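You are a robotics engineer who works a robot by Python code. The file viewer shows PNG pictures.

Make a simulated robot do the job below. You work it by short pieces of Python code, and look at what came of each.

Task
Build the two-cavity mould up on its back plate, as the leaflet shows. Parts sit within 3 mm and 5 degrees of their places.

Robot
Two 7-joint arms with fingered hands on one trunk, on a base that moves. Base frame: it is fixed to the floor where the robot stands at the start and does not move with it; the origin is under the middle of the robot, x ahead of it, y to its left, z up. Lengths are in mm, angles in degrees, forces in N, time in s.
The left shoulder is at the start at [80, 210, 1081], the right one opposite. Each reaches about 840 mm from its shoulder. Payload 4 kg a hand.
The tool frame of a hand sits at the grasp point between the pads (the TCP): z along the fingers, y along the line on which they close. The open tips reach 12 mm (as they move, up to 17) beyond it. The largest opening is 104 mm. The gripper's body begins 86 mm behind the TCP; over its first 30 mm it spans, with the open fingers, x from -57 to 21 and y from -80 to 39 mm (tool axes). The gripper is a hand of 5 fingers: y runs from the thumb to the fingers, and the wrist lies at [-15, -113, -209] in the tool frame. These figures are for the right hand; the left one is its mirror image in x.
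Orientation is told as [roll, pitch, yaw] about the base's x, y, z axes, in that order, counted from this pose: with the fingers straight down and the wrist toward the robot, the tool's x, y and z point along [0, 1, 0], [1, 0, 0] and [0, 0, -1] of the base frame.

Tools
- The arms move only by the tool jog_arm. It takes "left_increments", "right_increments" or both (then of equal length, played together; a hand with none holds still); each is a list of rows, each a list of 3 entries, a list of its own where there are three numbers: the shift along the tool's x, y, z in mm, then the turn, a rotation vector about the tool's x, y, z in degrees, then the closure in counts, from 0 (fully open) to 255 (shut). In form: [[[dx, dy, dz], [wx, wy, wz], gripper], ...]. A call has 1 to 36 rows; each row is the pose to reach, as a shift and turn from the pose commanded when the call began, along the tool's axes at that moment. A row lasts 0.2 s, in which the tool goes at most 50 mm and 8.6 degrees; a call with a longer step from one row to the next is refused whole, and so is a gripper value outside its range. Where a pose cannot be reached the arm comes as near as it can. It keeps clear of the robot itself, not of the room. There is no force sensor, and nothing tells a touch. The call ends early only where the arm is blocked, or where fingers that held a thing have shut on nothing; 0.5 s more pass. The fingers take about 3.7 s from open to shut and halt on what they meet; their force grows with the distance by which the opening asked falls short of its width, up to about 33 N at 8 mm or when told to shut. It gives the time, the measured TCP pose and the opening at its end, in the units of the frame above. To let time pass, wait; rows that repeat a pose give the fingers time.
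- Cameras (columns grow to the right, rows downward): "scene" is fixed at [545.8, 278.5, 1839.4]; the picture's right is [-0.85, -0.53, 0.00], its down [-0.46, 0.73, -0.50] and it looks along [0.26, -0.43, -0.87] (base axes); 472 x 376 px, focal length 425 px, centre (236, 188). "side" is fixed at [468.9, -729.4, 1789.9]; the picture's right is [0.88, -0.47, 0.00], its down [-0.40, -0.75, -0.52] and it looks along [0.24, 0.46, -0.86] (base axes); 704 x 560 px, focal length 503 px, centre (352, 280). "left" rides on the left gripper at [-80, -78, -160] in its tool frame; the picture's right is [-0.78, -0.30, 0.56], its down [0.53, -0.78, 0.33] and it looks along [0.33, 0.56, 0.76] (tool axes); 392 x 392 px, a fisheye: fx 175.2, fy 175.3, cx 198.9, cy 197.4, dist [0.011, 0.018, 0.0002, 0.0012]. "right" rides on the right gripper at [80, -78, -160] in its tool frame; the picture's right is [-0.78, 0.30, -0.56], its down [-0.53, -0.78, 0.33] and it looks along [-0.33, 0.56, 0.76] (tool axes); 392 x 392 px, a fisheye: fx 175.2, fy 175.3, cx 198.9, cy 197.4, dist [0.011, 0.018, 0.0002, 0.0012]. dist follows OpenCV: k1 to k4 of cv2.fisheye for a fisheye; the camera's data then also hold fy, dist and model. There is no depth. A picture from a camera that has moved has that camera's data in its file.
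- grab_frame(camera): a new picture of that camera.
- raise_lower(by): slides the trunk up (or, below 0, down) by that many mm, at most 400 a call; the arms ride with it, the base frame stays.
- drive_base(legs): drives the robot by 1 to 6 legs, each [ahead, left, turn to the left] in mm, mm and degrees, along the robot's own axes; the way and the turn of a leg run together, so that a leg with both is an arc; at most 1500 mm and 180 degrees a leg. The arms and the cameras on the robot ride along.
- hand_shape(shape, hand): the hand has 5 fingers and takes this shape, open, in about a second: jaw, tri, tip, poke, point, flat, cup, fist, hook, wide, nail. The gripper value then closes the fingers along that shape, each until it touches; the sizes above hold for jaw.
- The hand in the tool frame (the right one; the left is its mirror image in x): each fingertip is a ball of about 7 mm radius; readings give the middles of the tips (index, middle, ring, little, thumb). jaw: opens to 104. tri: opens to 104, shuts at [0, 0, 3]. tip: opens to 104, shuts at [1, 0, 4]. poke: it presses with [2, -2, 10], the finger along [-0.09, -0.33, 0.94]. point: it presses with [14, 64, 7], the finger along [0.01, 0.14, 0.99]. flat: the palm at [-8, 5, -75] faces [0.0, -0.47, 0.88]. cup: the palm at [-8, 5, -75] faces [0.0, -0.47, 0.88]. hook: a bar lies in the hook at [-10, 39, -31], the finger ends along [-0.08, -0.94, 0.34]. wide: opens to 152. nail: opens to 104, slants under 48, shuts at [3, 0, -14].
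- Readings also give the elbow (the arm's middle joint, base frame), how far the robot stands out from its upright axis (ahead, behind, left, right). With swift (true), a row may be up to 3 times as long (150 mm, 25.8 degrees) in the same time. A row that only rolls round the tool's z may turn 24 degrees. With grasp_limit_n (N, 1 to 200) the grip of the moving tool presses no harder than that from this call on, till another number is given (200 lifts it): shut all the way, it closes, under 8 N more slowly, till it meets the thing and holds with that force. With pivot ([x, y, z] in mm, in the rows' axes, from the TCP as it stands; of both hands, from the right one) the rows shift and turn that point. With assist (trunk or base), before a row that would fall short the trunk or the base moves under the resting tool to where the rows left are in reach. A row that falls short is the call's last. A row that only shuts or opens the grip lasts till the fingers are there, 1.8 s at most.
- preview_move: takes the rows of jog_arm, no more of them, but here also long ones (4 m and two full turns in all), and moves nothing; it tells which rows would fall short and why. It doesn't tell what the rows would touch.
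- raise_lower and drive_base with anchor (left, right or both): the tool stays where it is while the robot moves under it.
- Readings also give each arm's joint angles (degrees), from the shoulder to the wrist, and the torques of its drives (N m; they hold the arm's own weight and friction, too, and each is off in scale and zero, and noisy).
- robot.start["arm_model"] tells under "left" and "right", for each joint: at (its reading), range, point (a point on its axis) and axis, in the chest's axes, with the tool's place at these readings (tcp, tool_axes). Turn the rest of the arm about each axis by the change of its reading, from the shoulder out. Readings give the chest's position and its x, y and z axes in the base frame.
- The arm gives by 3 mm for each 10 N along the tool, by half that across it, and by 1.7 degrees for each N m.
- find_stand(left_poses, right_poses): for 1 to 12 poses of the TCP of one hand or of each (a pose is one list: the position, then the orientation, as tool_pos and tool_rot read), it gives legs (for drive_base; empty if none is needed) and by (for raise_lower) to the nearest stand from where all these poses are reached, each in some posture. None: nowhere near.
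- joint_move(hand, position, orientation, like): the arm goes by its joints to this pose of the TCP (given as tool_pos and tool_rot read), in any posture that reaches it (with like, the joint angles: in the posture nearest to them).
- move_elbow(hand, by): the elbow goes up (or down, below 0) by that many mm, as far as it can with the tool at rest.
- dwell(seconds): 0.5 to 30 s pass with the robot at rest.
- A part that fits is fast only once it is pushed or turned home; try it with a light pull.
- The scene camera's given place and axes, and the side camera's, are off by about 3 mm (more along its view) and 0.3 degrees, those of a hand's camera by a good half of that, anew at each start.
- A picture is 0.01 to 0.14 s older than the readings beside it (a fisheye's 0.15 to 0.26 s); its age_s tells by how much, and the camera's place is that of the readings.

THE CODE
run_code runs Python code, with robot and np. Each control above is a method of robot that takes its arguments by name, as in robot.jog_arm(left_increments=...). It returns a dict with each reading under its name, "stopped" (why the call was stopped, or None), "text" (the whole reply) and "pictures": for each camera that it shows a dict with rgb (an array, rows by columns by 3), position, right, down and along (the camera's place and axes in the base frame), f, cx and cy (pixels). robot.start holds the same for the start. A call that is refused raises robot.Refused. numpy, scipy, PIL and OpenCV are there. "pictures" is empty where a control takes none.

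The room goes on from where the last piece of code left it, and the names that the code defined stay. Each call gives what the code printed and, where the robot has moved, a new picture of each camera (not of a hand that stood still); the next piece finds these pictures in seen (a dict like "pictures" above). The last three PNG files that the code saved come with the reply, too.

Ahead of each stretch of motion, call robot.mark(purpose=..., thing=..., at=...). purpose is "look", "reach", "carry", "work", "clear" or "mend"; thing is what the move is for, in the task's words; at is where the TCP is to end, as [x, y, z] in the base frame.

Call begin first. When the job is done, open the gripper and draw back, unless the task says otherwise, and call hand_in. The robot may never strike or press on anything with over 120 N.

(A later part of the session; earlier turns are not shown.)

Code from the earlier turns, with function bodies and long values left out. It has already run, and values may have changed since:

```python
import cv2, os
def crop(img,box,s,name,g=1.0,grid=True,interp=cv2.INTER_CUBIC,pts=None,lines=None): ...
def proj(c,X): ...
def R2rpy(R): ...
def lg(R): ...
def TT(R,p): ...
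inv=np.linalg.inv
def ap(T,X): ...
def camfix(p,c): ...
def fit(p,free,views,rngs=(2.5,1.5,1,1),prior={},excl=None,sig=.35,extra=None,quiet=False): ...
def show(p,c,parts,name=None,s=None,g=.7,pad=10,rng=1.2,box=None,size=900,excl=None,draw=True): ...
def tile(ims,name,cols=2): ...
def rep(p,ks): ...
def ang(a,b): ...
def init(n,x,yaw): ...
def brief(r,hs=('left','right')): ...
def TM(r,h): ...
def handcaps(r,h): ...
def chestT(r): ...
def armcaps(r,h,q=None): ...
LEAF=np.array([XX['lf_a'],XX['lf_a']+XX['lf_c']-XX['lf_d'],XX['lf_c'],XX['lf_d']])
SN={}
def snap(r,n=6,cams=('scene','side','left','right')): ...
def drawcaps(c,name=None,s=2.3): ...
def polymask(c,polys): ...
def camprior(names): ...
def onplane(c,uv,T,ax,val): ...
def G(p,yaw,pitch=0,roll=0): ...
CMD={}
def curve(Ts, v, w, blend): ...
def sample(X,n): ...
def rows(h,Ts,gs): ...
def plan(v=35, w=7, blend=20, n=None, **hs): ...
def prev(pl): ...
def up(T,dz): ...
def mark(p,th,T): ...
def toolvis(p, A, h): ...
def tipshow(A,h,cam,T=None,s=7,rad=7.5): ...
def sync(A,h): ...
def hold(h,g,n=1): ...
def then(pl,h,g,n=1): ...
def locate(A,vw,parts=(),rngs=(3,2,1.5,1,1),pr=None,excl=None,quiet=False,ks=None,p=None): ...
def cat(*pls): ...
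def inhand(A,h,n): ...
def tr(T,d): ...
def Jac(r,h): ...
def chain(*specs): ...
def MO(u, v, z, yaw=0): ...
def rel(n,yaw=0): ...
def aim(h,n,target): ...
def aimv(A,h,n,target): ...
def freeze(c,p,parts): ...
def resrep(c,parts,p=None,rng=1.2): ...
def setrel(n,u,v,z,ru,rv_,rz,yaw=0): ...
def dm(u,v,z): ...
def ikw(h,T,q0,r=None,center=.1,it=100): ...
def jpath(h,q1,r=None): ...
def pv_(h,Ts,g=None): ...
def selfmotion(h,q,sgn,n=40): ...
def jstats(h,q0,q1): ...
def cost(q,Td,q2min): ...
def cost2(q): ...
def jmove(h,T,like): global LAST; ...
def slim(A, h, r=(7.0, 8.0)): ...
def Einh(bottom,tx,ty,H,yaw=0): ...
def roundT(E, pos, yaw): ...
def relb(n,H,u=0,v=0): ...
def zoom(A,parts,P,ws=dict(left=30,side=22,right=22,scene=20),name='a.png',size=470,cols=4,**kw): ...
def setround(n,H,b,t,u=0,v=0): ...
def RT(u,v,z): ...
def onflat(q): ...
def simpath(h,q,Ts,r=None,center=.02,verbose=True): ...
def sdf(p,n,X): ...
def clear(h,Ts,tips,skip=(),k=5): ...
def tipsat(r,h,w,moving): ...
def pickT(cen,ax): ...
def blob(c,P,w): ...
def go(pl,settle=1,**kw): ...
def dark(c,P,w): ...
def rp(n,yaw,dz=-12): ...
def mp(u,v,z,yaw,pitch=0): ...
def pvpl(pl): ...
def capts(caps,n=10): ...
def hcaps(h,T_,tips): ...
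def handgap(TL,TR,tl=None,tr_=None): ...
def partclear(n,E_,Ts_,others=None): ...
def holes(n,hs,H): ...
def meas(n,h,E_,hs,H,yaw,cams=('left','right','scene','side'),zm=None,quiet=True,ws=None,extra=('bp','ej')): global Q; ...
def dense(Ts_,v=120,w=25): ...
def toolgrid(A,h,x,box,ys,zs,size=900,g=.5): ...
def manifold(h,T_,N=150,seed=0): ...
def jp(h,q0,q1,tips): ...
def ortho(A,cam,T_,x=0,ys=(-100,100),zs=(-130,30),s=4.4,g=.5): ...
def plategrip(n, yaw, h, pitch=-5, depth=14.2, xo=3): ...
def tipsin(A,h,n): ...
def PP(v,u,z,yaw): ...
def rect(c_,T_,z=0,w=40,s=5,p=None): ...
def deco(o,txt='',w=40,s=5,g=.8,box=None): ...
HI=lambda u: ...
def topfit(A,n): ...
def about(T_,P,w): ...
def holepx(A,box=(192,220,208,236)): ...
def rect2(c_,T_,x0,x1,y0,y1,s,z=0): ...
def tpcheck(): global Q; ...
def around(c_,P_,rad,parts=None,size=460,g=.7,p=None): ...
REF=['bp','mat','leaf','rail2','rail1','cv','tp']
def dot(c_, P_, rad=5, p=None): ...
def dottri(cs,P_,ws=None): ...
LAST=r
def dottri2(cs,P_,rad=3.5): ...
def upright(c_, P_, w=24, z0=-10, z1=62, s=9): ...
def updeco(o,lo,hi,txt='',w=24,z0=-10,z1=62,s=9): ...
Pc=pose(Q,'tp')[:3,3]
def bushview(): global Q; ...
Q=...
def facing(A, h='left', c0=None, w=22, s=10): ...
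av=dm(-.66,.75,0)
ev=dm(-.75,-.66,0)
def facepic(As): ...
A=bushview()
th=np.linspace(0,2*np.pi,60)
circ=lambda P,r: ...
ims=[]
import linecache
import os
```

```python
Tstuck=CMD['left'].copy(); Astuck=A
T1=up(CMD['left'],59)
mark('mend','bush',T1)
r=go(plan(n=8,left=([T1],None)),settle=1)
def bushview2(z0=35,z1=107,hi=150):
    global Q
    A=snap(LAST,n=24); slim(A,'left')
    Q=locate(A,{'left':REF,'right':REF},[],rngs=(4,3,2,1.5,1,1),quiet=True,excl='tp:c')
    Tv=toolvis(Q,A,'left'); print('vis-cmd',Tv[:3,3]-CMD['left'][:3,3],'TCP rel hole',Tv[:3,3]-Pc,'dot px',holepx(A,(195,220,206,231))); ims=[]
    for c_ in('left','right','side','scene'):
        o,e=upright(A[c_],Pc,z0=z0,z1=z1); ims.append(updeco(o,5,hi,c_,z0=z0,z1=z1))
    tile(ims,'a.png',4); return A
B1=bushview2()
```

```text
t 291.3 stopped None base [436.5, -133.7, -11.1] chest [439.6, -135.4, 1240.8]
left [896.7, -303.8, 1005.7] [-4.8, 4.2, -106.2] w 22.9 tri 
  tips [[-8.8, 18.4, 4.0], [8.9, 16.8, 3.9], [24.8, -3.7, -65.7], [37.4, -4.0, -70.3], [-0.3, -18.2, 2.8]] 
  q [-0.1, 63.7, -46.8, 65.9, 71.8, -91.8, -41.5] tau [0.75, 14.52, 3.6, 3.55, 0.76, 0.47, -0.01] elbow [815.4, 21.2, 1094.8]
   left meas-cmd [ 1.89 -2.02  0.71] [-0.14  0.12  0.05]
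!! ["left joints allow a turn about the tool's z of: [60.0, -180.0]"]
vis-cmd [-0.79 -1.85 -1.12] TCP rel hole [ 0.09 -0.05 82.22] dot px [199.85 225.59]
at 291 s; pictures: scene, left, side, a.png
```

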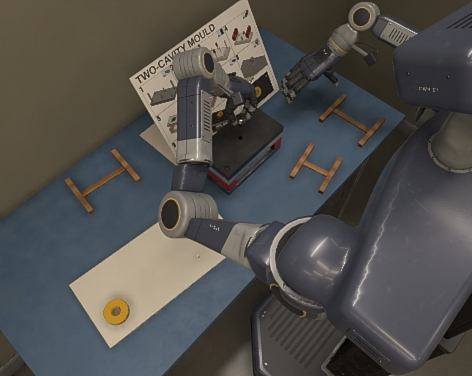

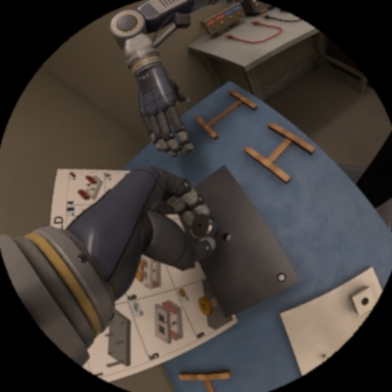

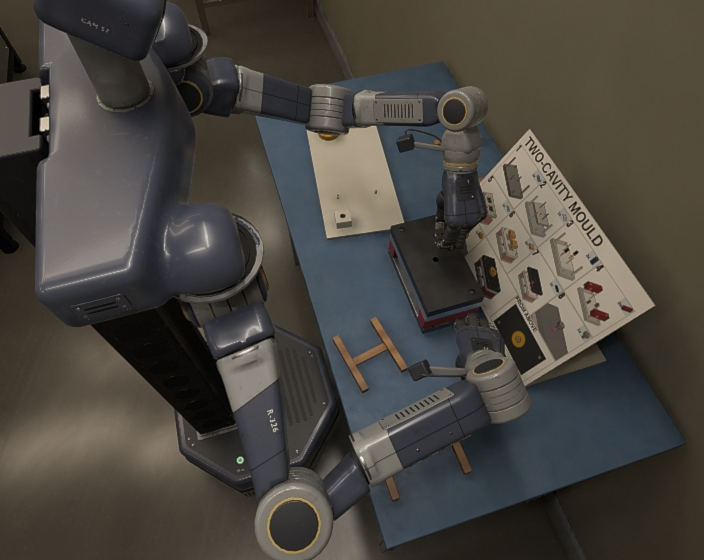

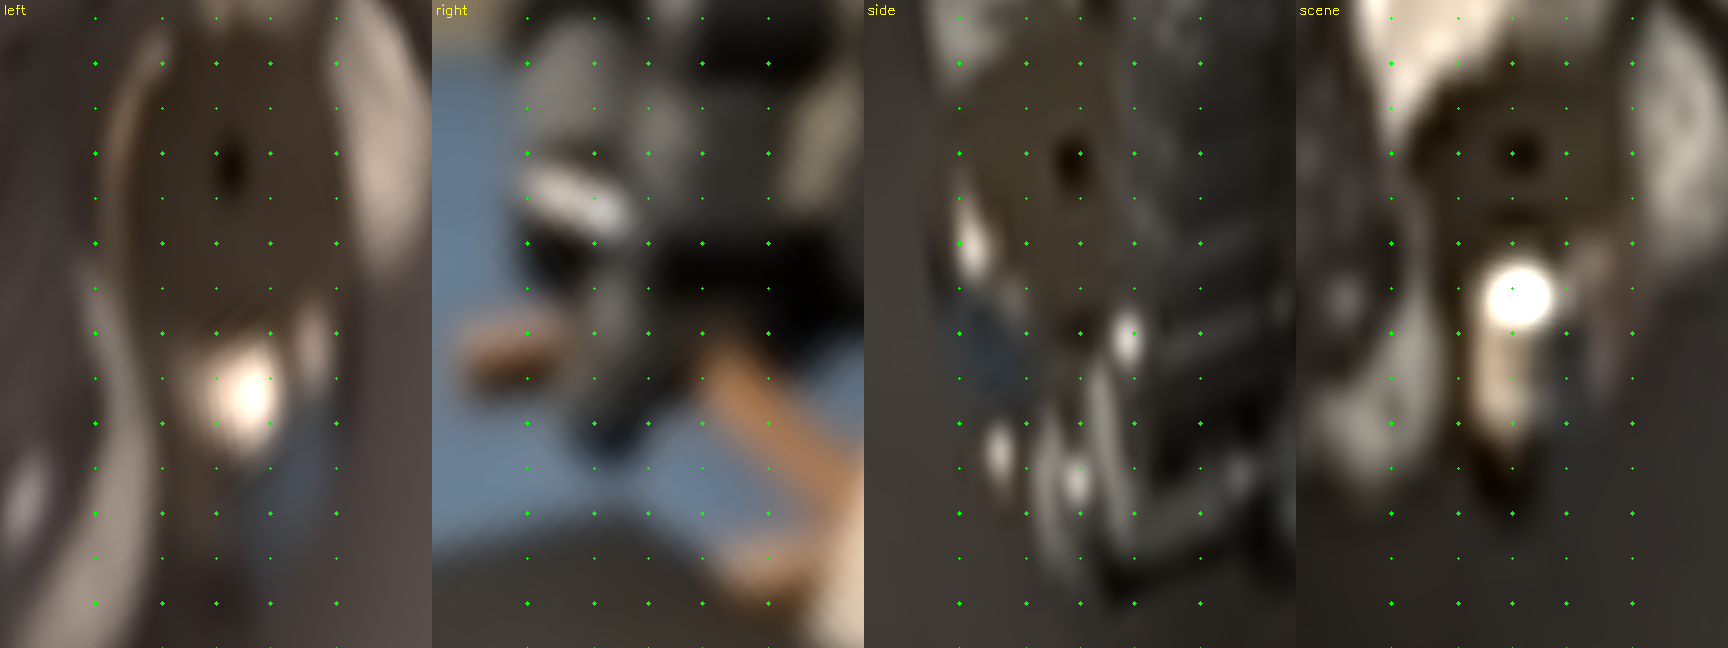

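```python
X=dottri2([B1[c] for c in('left','side','scene')],Pc+[-1.5,0,89]); print('bore',X-Pc,'a',(X-Pc)@av,'e1',(X-Pc)@ev,'in tool',ap(inv(toolvis(Q,B1,'left')),X))
ims=[]
for S in (SN[108],B1):
    o,e=upright(S['right'],Pc,z0=40,z1=100,s=14,w=22); ims.append(updeco(o,0,110,'',z0=40,z1=100,s=14,w=22))
o,e=upright(B1['scene'],Pc,z0=40,z1=100,s=14,w=22); ims.append(updeco(o,5,60,'',z0=40,z1=100,s=14,w=22))
tile(ims,'a.png',3)
ims=[crop(np.float32(B1['left']['avg'])*2,(180,204,236,260),12,None,.7)]
u=proj(camfix(Q,B1['right']),Pc+[0,0,72]); ims.append(crop(np.float32(B1['right']['avg'])*1.7,(u[0]-21,u[1]-21,int(u[0]-21)+42,int(u[1]-21)+42),16,None,.7))
tile(ims,'b.png',2)
print(type(LEAF), getattr(LEAF,'shape',None))
```

```text
dot [ 892.25 -303.64 1011.92] res [0.35, 0.36, 0.52]
bore [-1.68 -0.06 90.27] a -0.9781853587966868 e1 1.3711507142471249 in tool [-2.33 -0.07 -7.91]
<class 'numpy.ndarray'> (4, 3)
at 291 s; pictures: a.png, b.png
```

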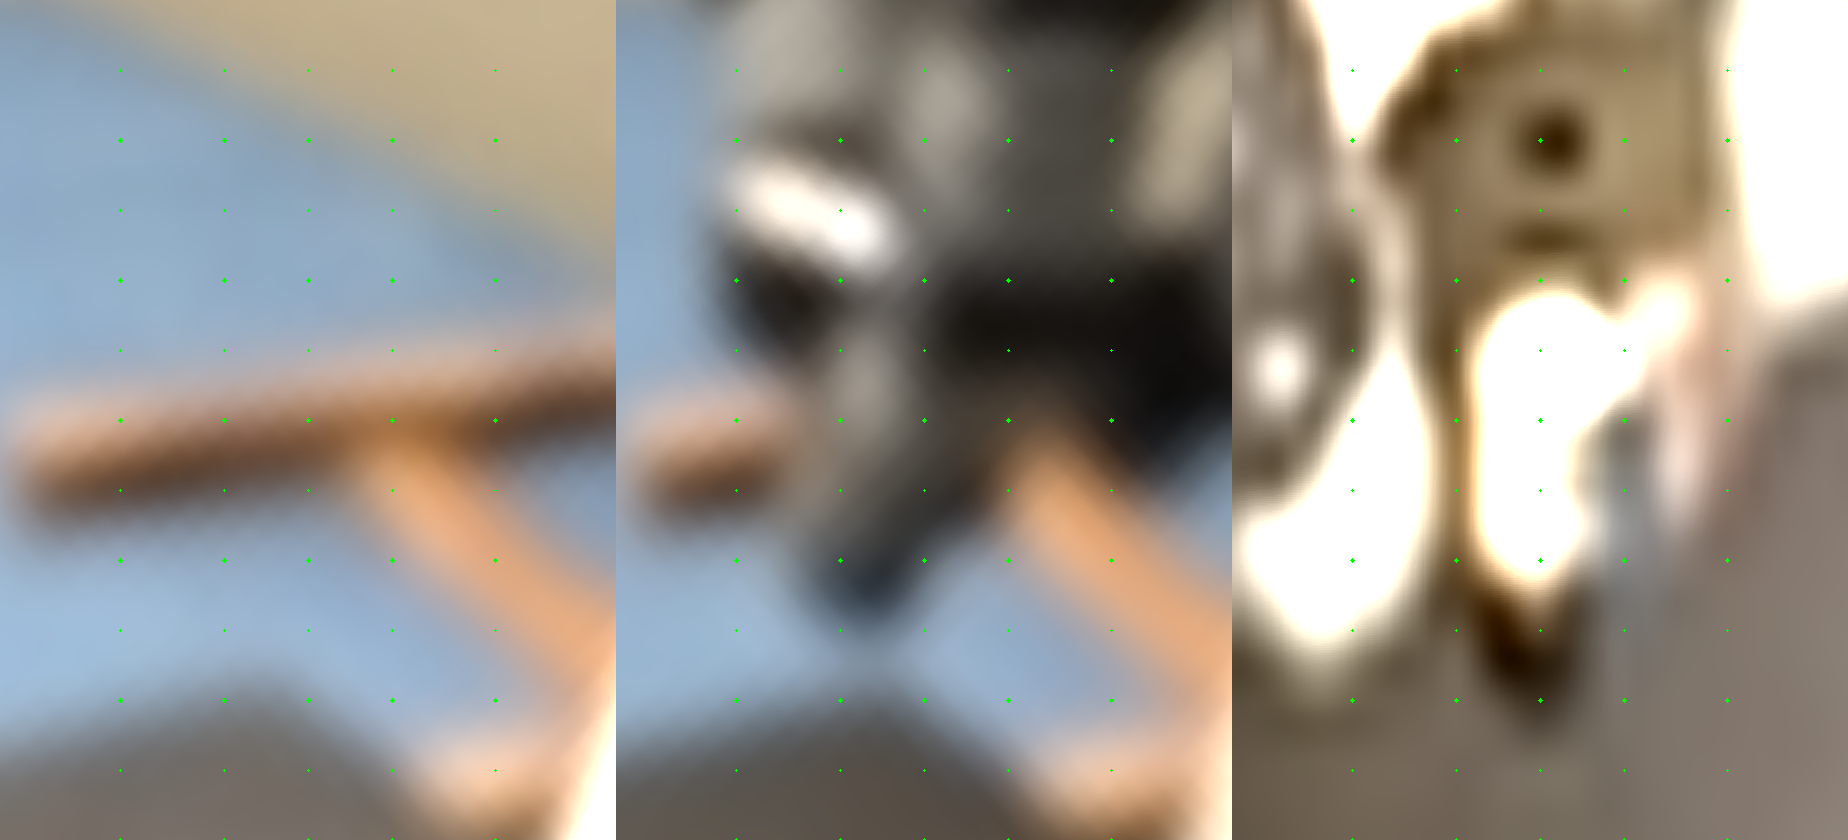

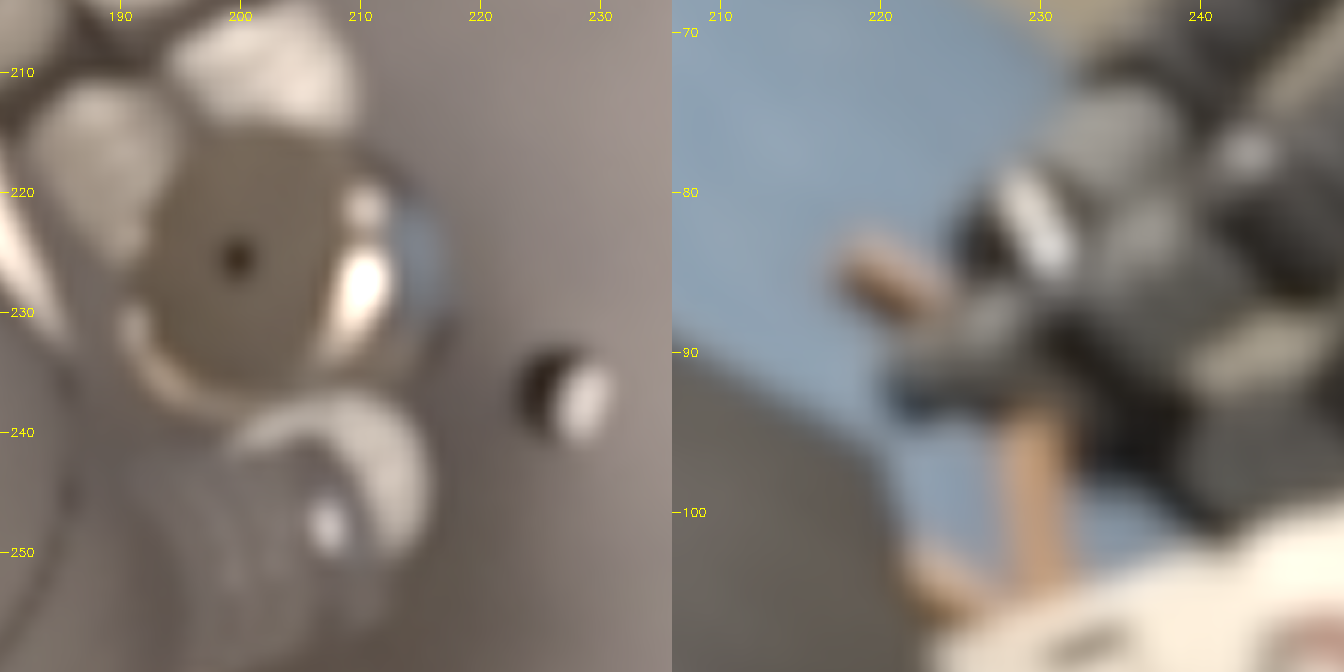

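```python
print(LEAF)
def leafrect(c_,u0=0,u1=1,v0=0,v1=1,W=600,H=600):
    cc=camfix(Q,c_); U,V=np.meshgrid(np.linspace(u0,u1,W),np.linspace(v0,v1,H)); U=U.reshape(-1,1);V=V.reshape(-1,1)
    P=(1-U)*(1-V)*LEAF[0]+U*(1-V)*LEAF[1]+U*V*LEAF[2]+(1-U)*V*LEAF[3]
    X=proj(cc,P).reshape(H,W,2).astype(np.float32); return cv2.remap(np.float32(c_['avg']),X[...,0]-.5,X[...,1]-.5,cv2.INTER_CUBIC),X
ims=[]
for k,c in ((108,'side'),(108,'scene'),(108,'right'),(B1['k'],'left')):
    o,X=leafrect(SN[k][c],W=450,H=450); ims.append((np.clip(o/170,0,1)*255).astype(np.uint8))
tile(ims,'a.png',4)
```

```text
[[1150.6  -211.24 1089.77]
 [1074.32 -622.44 1090.54]
 [ 925.84 -595.57  830.28]
 [1002.12 -184.37  829.51]]
at 291 s; pictures: a.png
```

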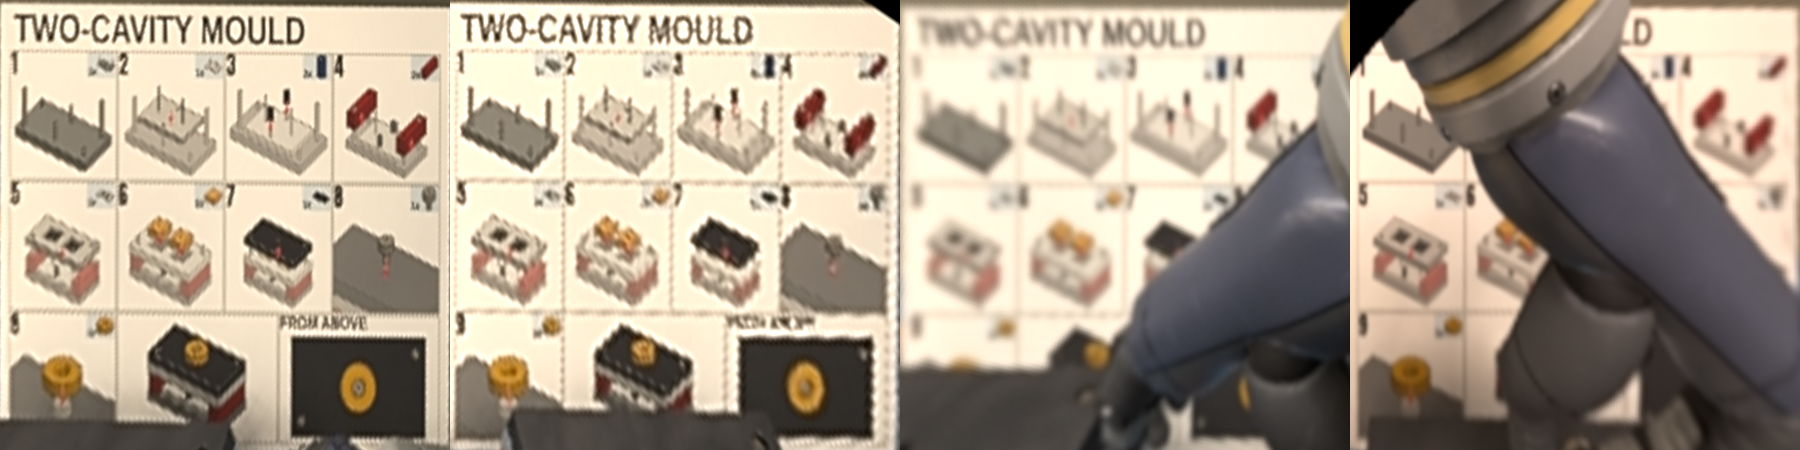

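```python
cand=[]
for k,S in SN.items():
    for c in('left','right'):
        if c not in S: continue
        try: o,X=leafrect(S[c],.74,.99,.40,.68,W=30,H=26)
        except Exception as ex: continue
        if np.hypot(X[...,0]-198,X[...,1]-197).max()>200: continue
        ref,_=leafrect(SN[108]['side'],.74,.99,.40,.68,W=30,H=26); cc_=np.corrcoef(o.ravel(),ref.ravel())[0,1]
        a_=X[0,-1]-X[0,0]; b_=X[-1,0]-X[0,0]; ar=abs(a_[0]*b_[1]-a_[1]*b_[0])
        if cc_>.8: cand.append((round(float(ar)),k,c))
cand.sort(reverse=True); print(cand[:12])
ims=[]
for _,k,c in cand[:5]+[(0,108,'side')]:
    o,X=leafrect(SN[k][c],.78,.99,.40,.65,W=600,H=520); ims.append((np.clip(o/o.max(),0,1)*255).astype(np.uint8))
tile(ims,'a.png',3)
ims=[]
for k in range(95,len(SN)+1):
    S=SN[k]; cc=camfix(Q,S['left']); d=Pc-cc['position']; ang=np.degrees(np.arccos(-d[2]/np.linalg.norm(d)))
    if ang<36:
        o=rect(S['left'],TT(np.eye(3),Pc),0,w=20,s=7); o=(np.clip(o/120,0,1)**.7*255).astype(np.uint8).copy(); cv2.putText(o,'%d %.0f'%(k,ang),(5,20),0,.6,(0,255,0),2); ims.append(o)
tile(ims,'b.png',6)
```

```text
[(4229, 82, 'left'), (4182, 81, 'left'), (4149, 83, 'left'), (4042, 79, 'left'), (4030, 78, 'left'), (4022, 80, 'left'), (3890, 77, 'left'), (3808, 76, 'left'), (3664, 75, 'left'), (3564, 74, 'left'), (3311, 103, 'left'), (3182, 102, 'left')]
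at 291 s; pictures: a.png, b.png
```

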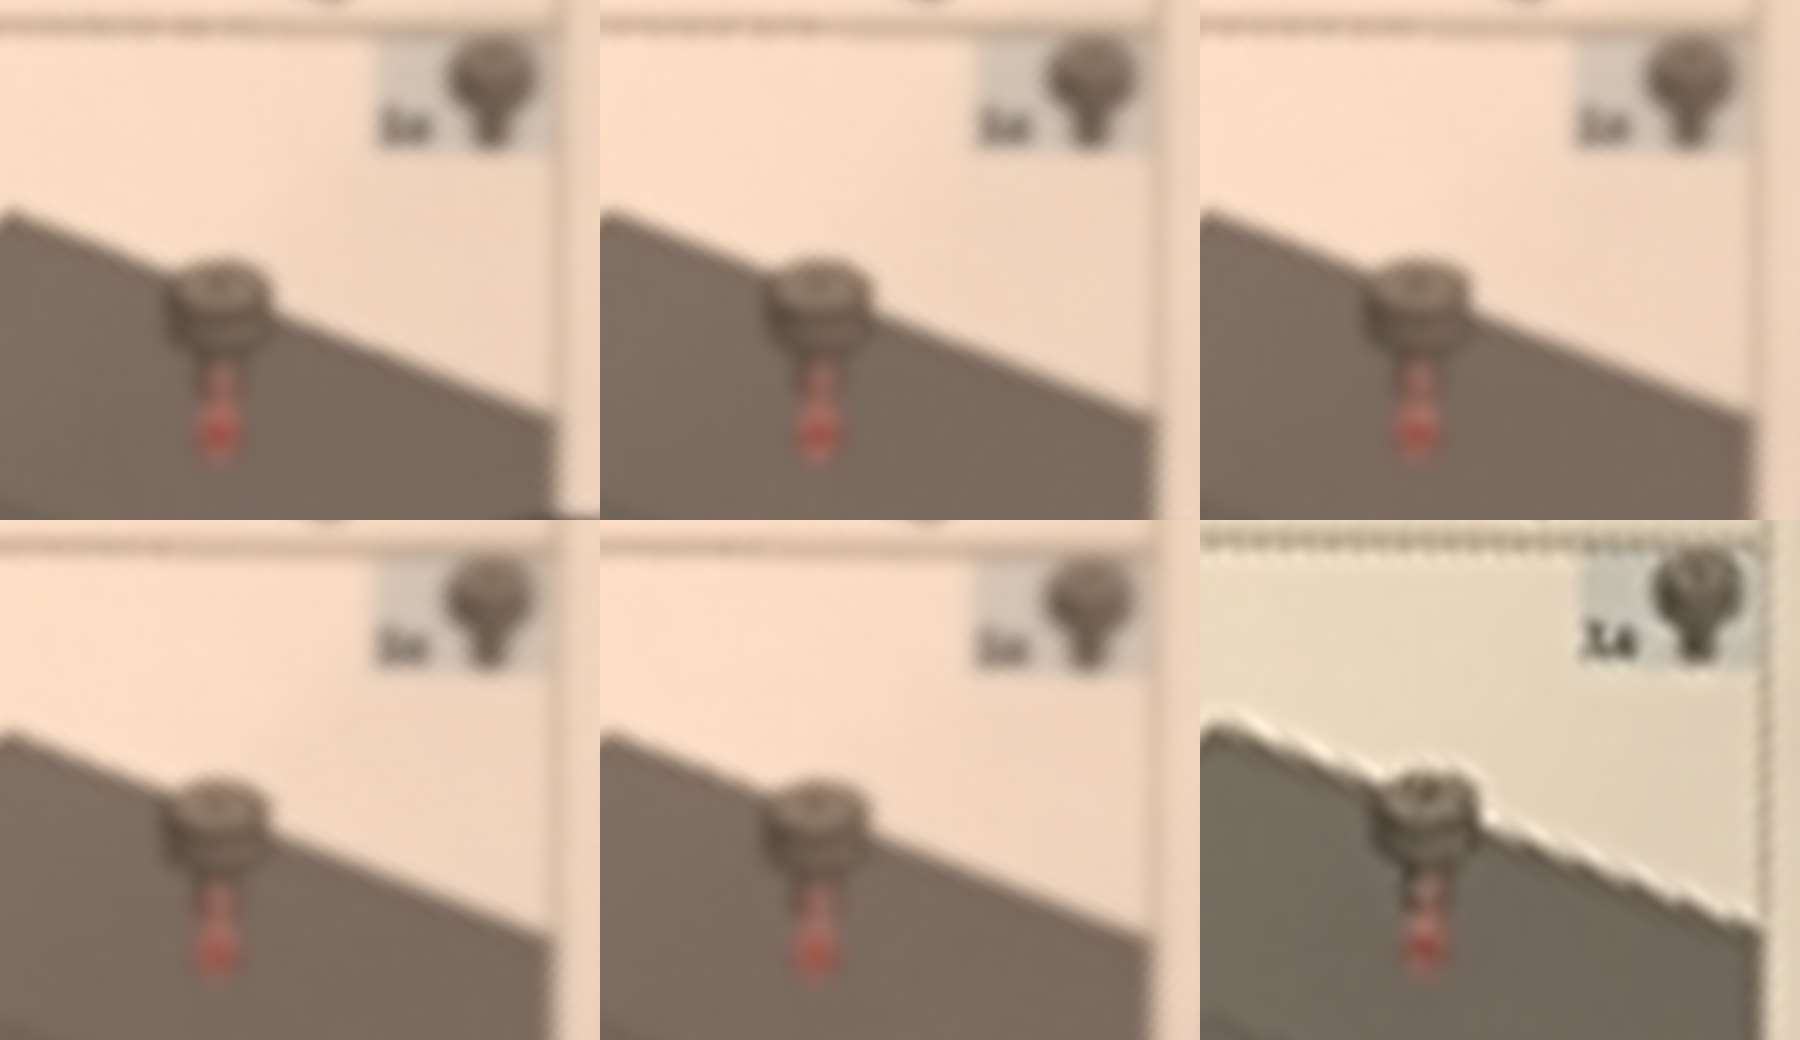

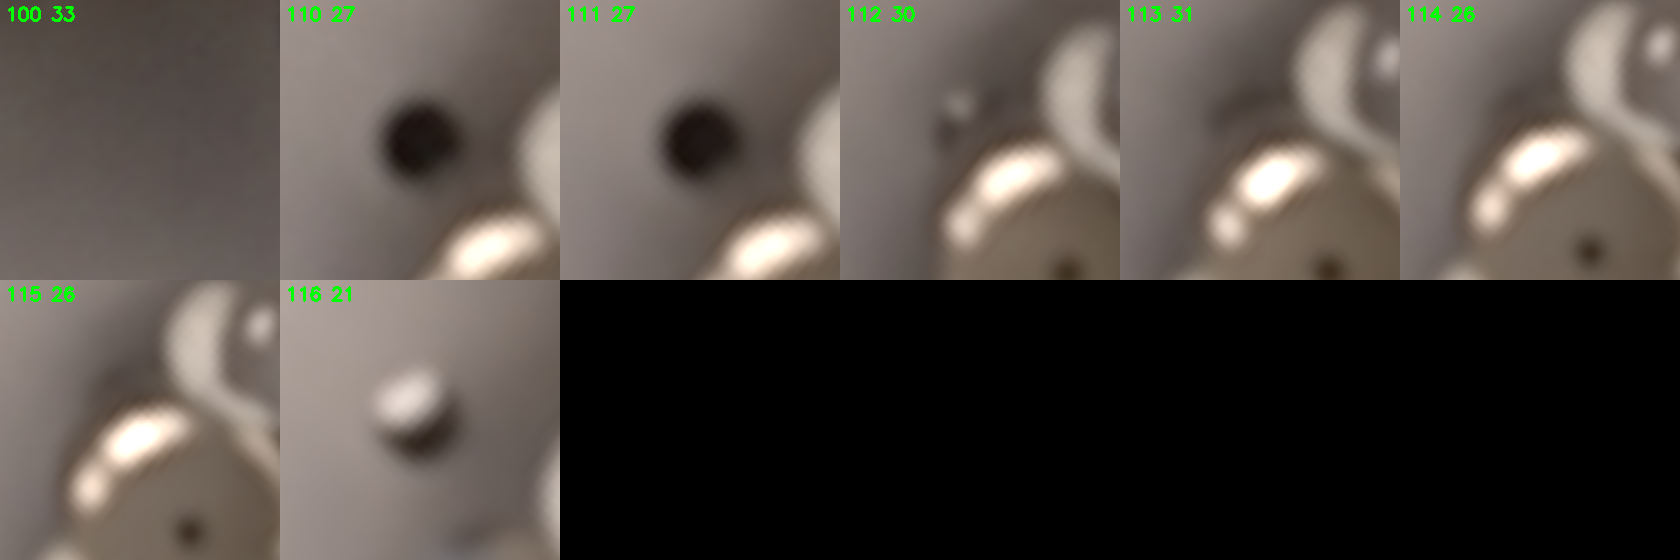

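```python
Tv=toolvis(Q,B1,'left'); off=Tv[:3,3]-CMD['left'][:3,3]; print(lg(Tv[:3,:3]@CMD['left'][:3,:3].T))
T1=G(Pc+[0,0,83]-off*[.7,.7,0],-52)@TT(np.eye(3),[2.2,.1,0])
pl=plan(w=6,left=([T1],None)); print(len(pl['left'][0])); pvpl(pl)
```

```text
[-0.38 -0.15  0.25]
12
at 291 s; pictures: scene, side
```

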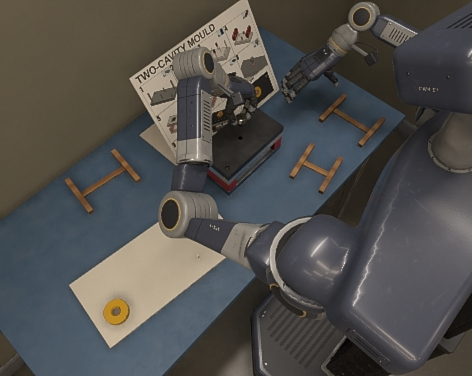

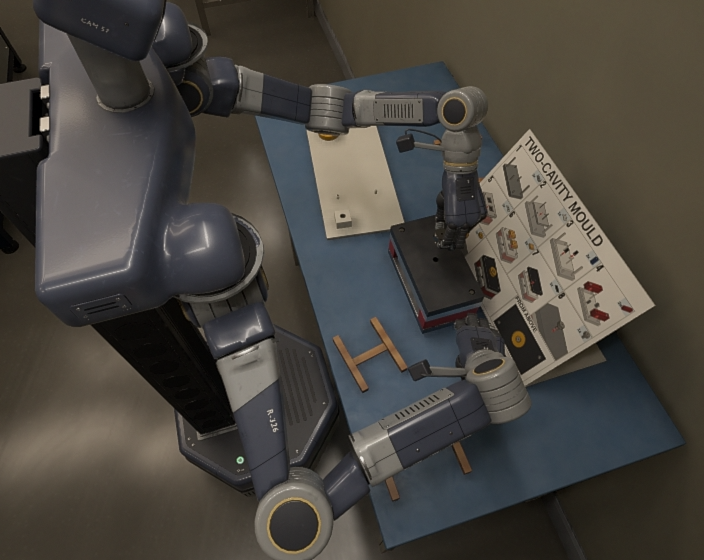

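```python
print(pvpl(pl))
```

```text
every row is in reach
at 291 s; pictures: scene, side
```

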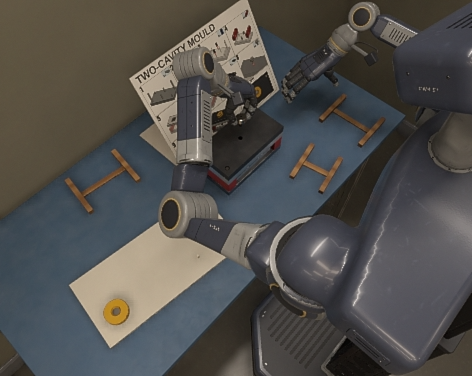

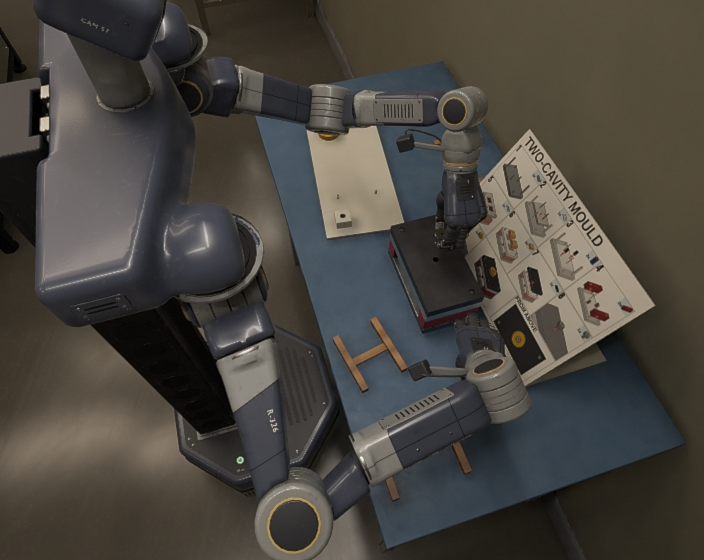

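```python
mark('mend','bush',T1)
r=go(pl,settle=1)
B2=bushview2(hi=130)
```

```text
t 294.0 stopped None base [436.5, -133.7, -11.1] chest [437.9, -135.6, 1240.9]
left [897.3, -302.4, 1005.3] [0.2, -0.1, -51.9] w 22.9 tri 
  tips [[-8.8, 18.4, 4.0], [8.9, 16.8, 3.9], [24.8, -3.7, -65.7], [37.4, -4.0, -70.3], [-0.3, -18.2, 2.8]] 
  q [3.4, 52.4, -52.2, 93.1, 33.2, -86.4, 19.4] tau [0.41, 12.61, 3.44, 3.83, -0.23, 0.8, 0.07] elbow [784.0, 42.4, 1045.8]
   left meas-cmd [ 1.02 -1.39  0.65] [ 0.04 -0.22  0.1 ]
!! ["left joints allow a turn about the tool's z of: [130.0, -60.0]"]
vis-cmd [-0.52 -1.86  0.11] TCP rel hole [ 1.82  0.71 83.11] dot px [199.89 225.62]
at 294 s; pictures: scene, left, side, a.png
```

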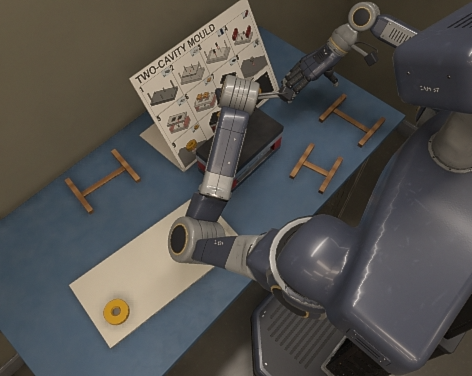

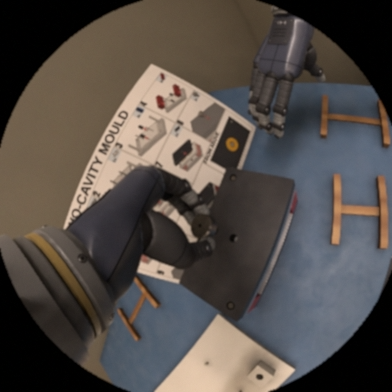

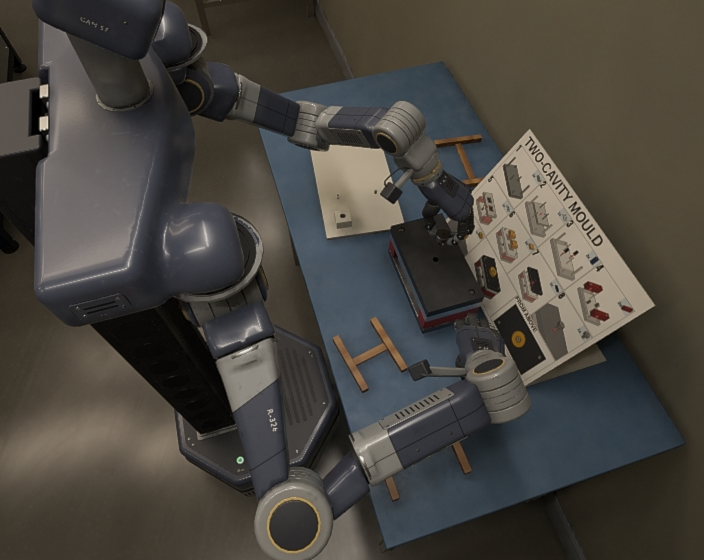

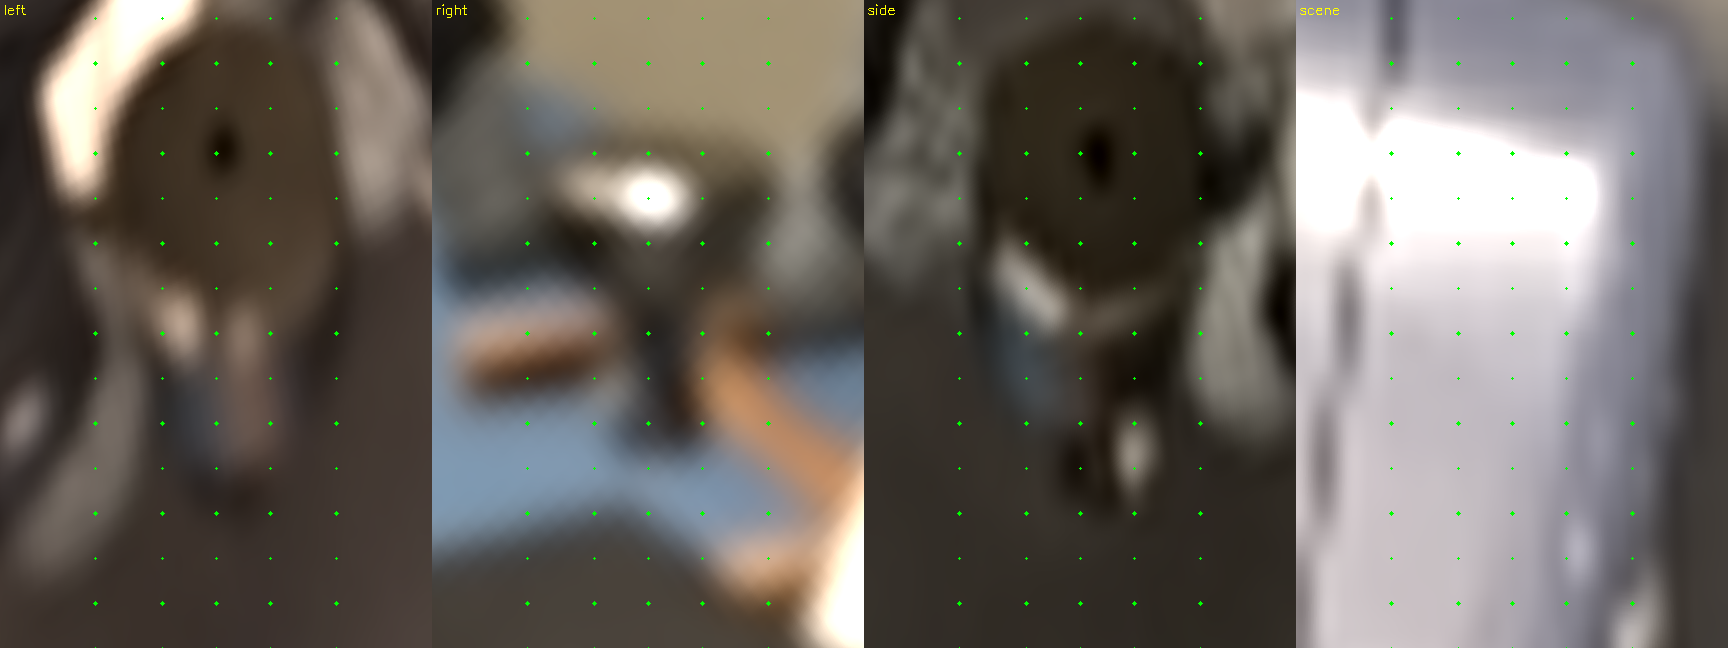

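```python
X=dottri2([B2[c] for c in('left','side')],Pc+[1,-1,90.5]); Tv=toolvis(Q,B2,'left'); print('bore',X-Pc,'a',(X-Pc)@av,'e1',(X-Pc)@ev,'in tool',ap(inv(Tv),X)); print(lg(Tv[:3,:3]@CMD['left'][:3,:3].T))
print('pred',ap(Tv,[-2.33,-.07,-7.9])-Pc, ap(Tv,[-2.0,-.3,24])-Pc)
ims=[]
for S in (SN[108],B2):
    o,e=upright(S['right'],Pc,z0=40,z1=100,s=14,w=20); ims.append(updeco(o,0,110,'',z0=40,z1=100,s=14,w=20))
print(e)
for c in('side','left'):
    o,e=upright(B2[c],Pc,z0=40,z1=100,s=14,w=20); ims.append(updeco(o,8,50,'',z0=40,z1=100,s=14,w=20)); print(e)
tile(ims,'a.png',4)
for c in('left','side','right'): print(c,'hole',dot(B2[c],Pc,7)-Pc)
```

```text
dot [ 895.59 -304.59 1010.11] res [0.25, 0.49]
bore [ 1.65 -1.01 88.46] a 1.8054596139633867 e1 -0.6985446586081748 in tool [-1.17  1.28 -5.35]
[-0.04 -0.18 -0.75]
pred [-0.1  -0.64 91.  ] [ 0.13 -0.28 59.1 ]
[ 0.76 -0.66  0.  ]
[ 0.71 -0.71  0.  ]
[-0.14 -0.99  0.  ]
left hole [ 1.26 -0.35  0.  ]
side hole [-0.33  0.12  0.  ]
right hole [-0.38 -0.18  0.  ]
at 294 s; pictures: none, as the robot has not moved
```

```python
tile(ims[1:],'a.png',3)
for c in('left','side'): print(c,dot(B2[c],Pc+[1,-1,90.5],3.5)-Pc)
for c in('left','side','scene'): print('B1',c,ap(inv(toolvis(Q,B1,'left')),dot(B1[c],Pc+[-1.5,0,89.6],3.5)), 'hole',dot(B1[c],Pc,7)-Pc)
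for c in('left','side','scene'): print('stuck',c,ap(inv(toolvis(Q,Astuck,'left')),dot(Astuck[c],Pc+[-1.5,0,32.2],3.5)))
for c in('left','side'): print('B2',c,ap(inv(toolvis(Q,B2,'left')),dot(B2[c],Pc+[1,-1,90.5],3.5)))
```

```text
left [-0.12 -0.83 90.5 ]
side [ 1.08 -1.87 90.5 ]
B1 left [-2.39  0.19 -7.25] hole [ 1.19 -2.16  0.  ]
B1 side [-1.64 -0.51 -7.26] hole [-0.38  0.13  0.  ]
B1 scene [-1.28  0.44 -7.36] hole [0.02 0.34 0.  ]
stuck left [-2.45  0.32 -7.26]
stuck side [-2.62  0.6  -7.27]
stuck scene [-2.91 -1.09 -7.12]
B2 left [-2.46  0.07 -7.4 ]
B2 side [-2.14  1.62 -7.39]
at 294 s; pictures: a.png
```

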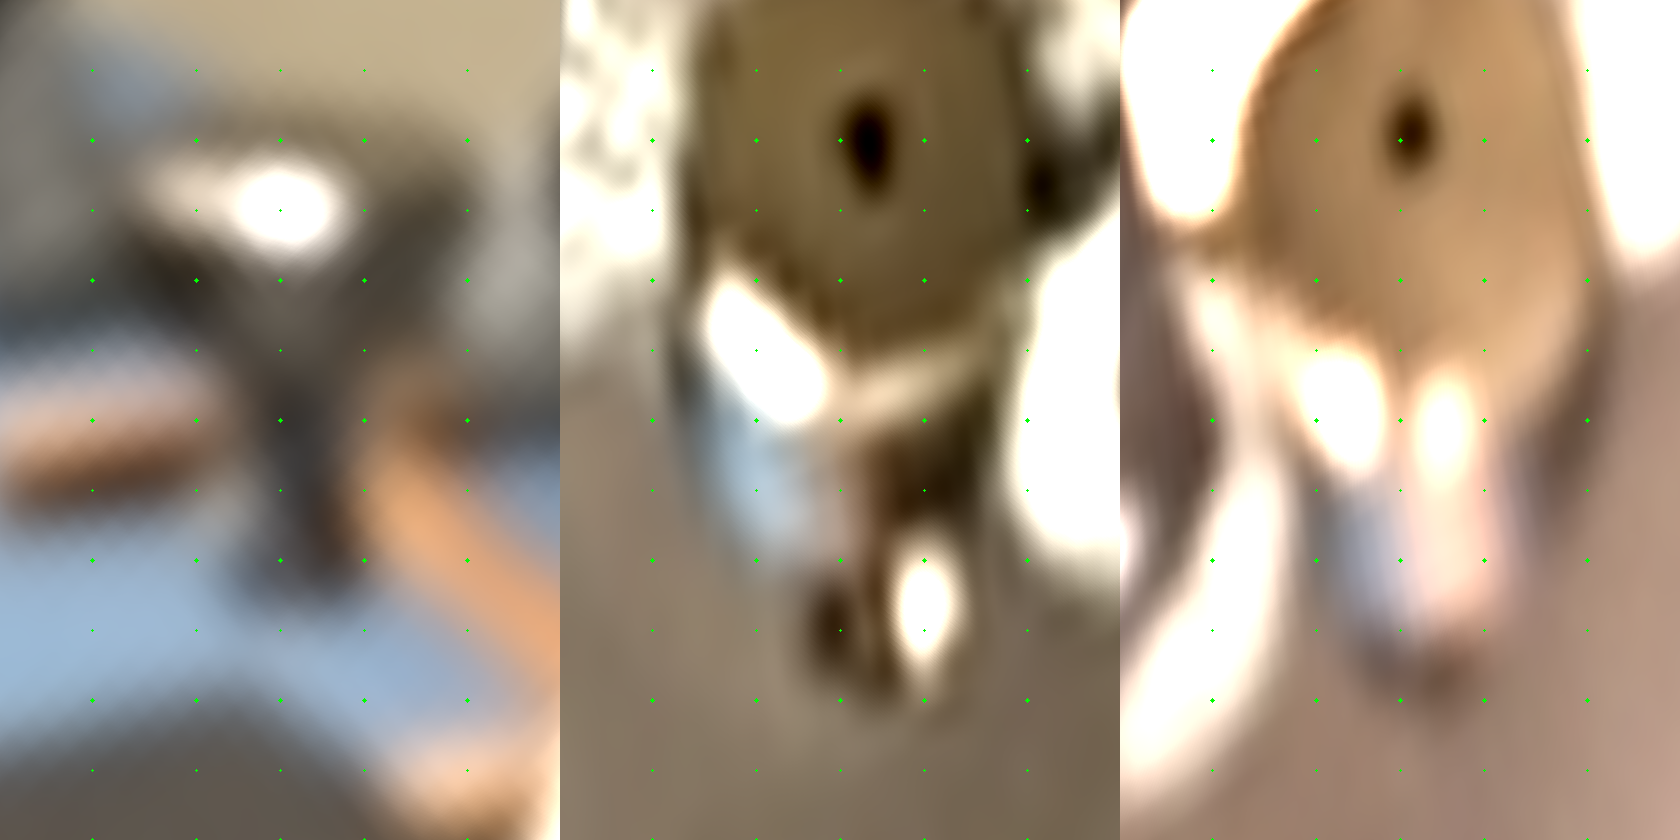

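```python
T1=tr(CMD['left'],[-.6,1.25,-52])
mark('carry','bush',G(Pc+[1.2,2,14],-52))
r=go(plan(n=8,left=([T1],None)),settle=1)
def bushview3():
    global Q
    A=snap(LAST,n=32); slim(A,'left')
    Q=locate(A,{'left':REF,'right':REF},[],rngs=(4,3,2,1.5,1,1),quiet=True,excl='tp:c')
    Tv=toolvis(Q,A,'left'); print('vis-cmd',Tv[:3,3]-CMD['left'][:3,3],lg(Tv[:3,:3]@CMD['left'][:3,:3].T),'tip rel hole',ap(Tv,[-2.2,.9,24.7])-Pc,'dot px',holepx(A,(195,220,206,231))); ims=[]
    for c_ in('right','side','left'):
        o,e=upright(A[c_],Pc,z0=-15,z1=45,s=14,w=20); ims.append(updeco(o,0,60,c_,z0=-15,z1=45,s=14,w=20))
    tile(ims,'a.png',3); return A
B3=bushview3()
```

```text
t 295.9 stopped None base [436.5, -133.7, -11.1] chest [438.0, -135.9, 1238.9]
left [897.8, -300.2, 952.5] [0.3, 0.1, -52.0] w 20.4 tri 
  tips [[-8.8, 18.4, 4.0], [9.7, 17.4, 3.1], [24.8, -3.7, -65.7], [37.4, -4.0, -70.3], [-0.3, -18.2, 2.8]] 
  q [6.2, 46.1, -56.5, 91.8, 29.4, -79.6, 17.8] tau [0.94, 11.54, 3.18, 4.76, -0.2, 0.93, 0.04] elbow [764.6, 53.4, 1025.7]
   left meas-cmd [ 2.12 -0.44 -0.15] [ 0.26 -0.17 -0.  ]
!! ["left joints allow a turn about the tool's z of: [130.0, -150.0]"]
vis-cmd [ 0.62 -1.33  1.74] [ 0.1  -0.43 -0.02] tip rel hole [1.37 0.47 8.03] dot px [199.9  226.16]
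at 296 s; pictures: scene, left, side, a.png
```

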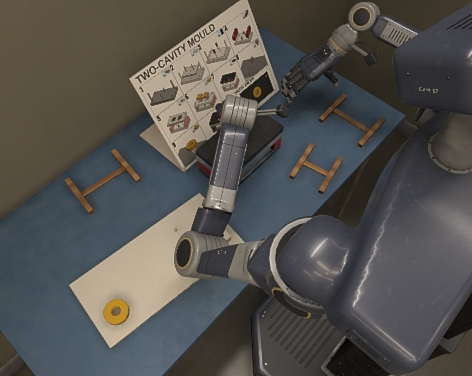

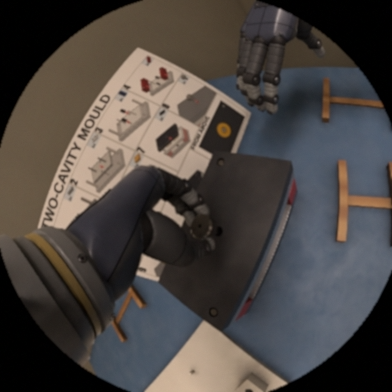

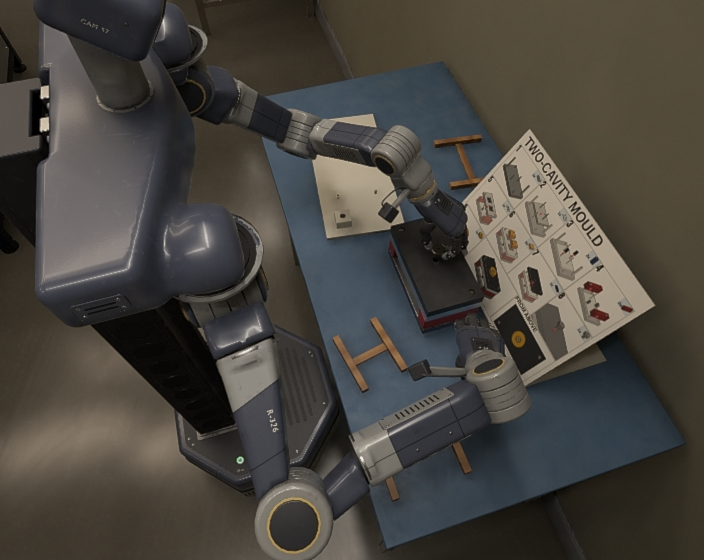

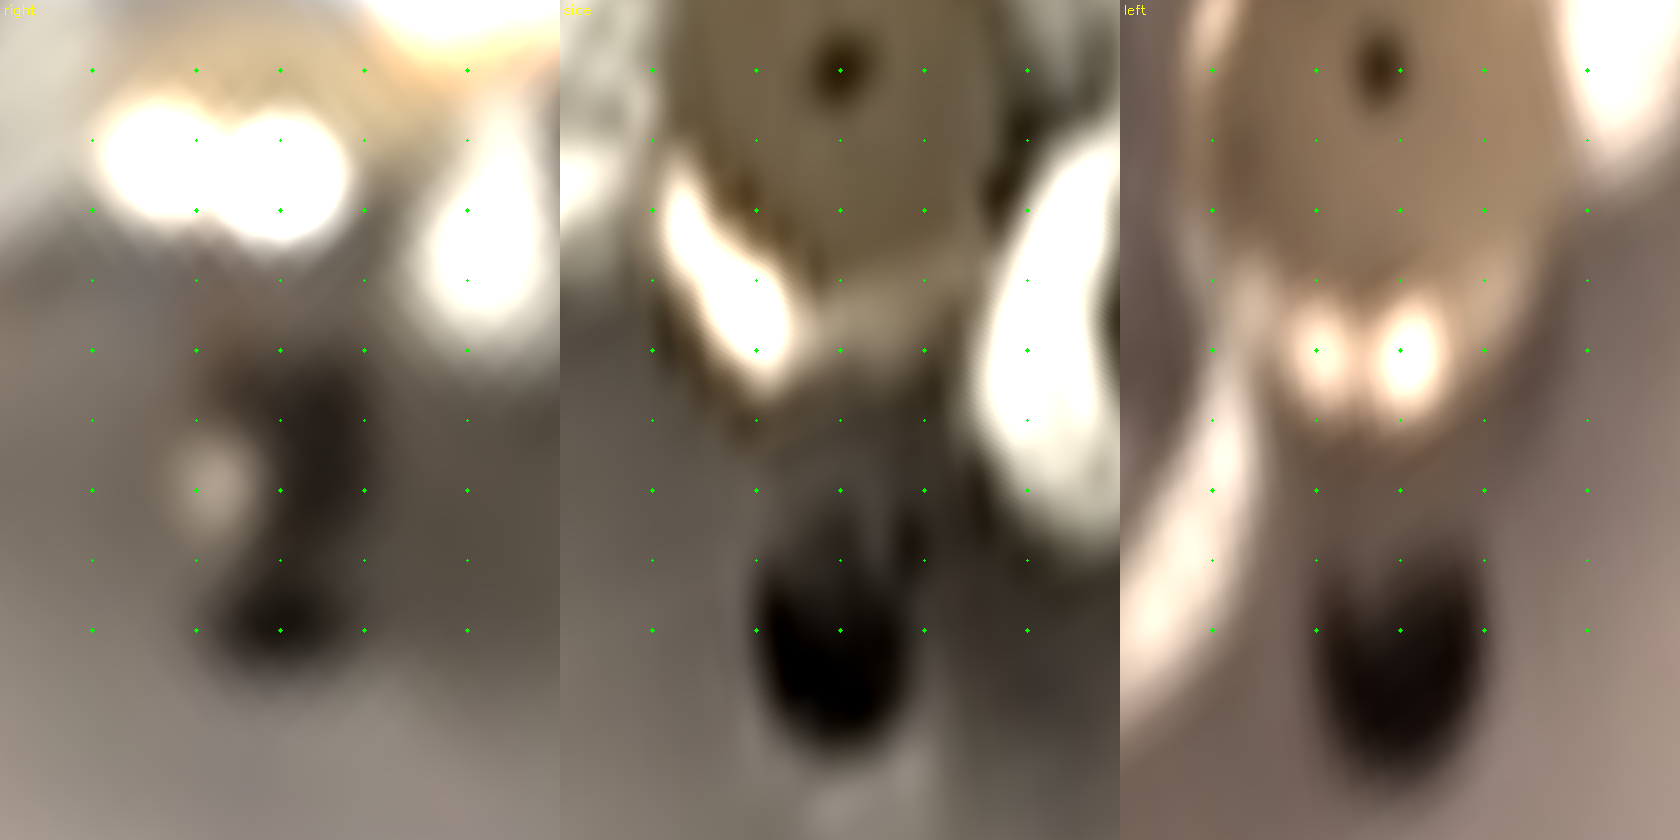

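```python
T1=tr(CMD['left'],[-1.35,-1.5,-5.5])
r=go(plan(n=4,left=([T1],None)),settle=1)
B4=bushview3()
```

```text
t 297.1 stopped None base [436.5, -133.7, -11.1] chest [438.0, -135.8, 1238.9]
left [896.3, -301.3, 947.3] [0.3, 0.1, -52.0] w 20.3 tri 
  tips [[-8.8, 18.4, 4.0], [9.7, 17.4, 3.1], [24.8, -3.7, -65.7], [37.4, -4.0, -70.3], [-0.3, -18.2, 2.8]] 
  q [6.1, 45.3, -56.9, 91.5, 28.7, -78.7, 17.9] tau [0.69, 11.04, 3.29, 4.38, -0.19, 0.92, 0.07] elbow [759.5, 59.4, 1022.6]
   left meas-cmd [ 1.97 -0.04  0.15] [ 0.26 -0.17 -0.  ]
!! ["left joints allow a turn about the tool's z of: [130.0, -80.0]"]
vis-cmd [ 0.54 -1.36  0.49] [ 0.07 -0.45  0.  ] tip rel hole [-0.05 -1.07  1.28] dot px [199.99 226.22]
at 297 s; pictures: scene, left, side, a.png
```

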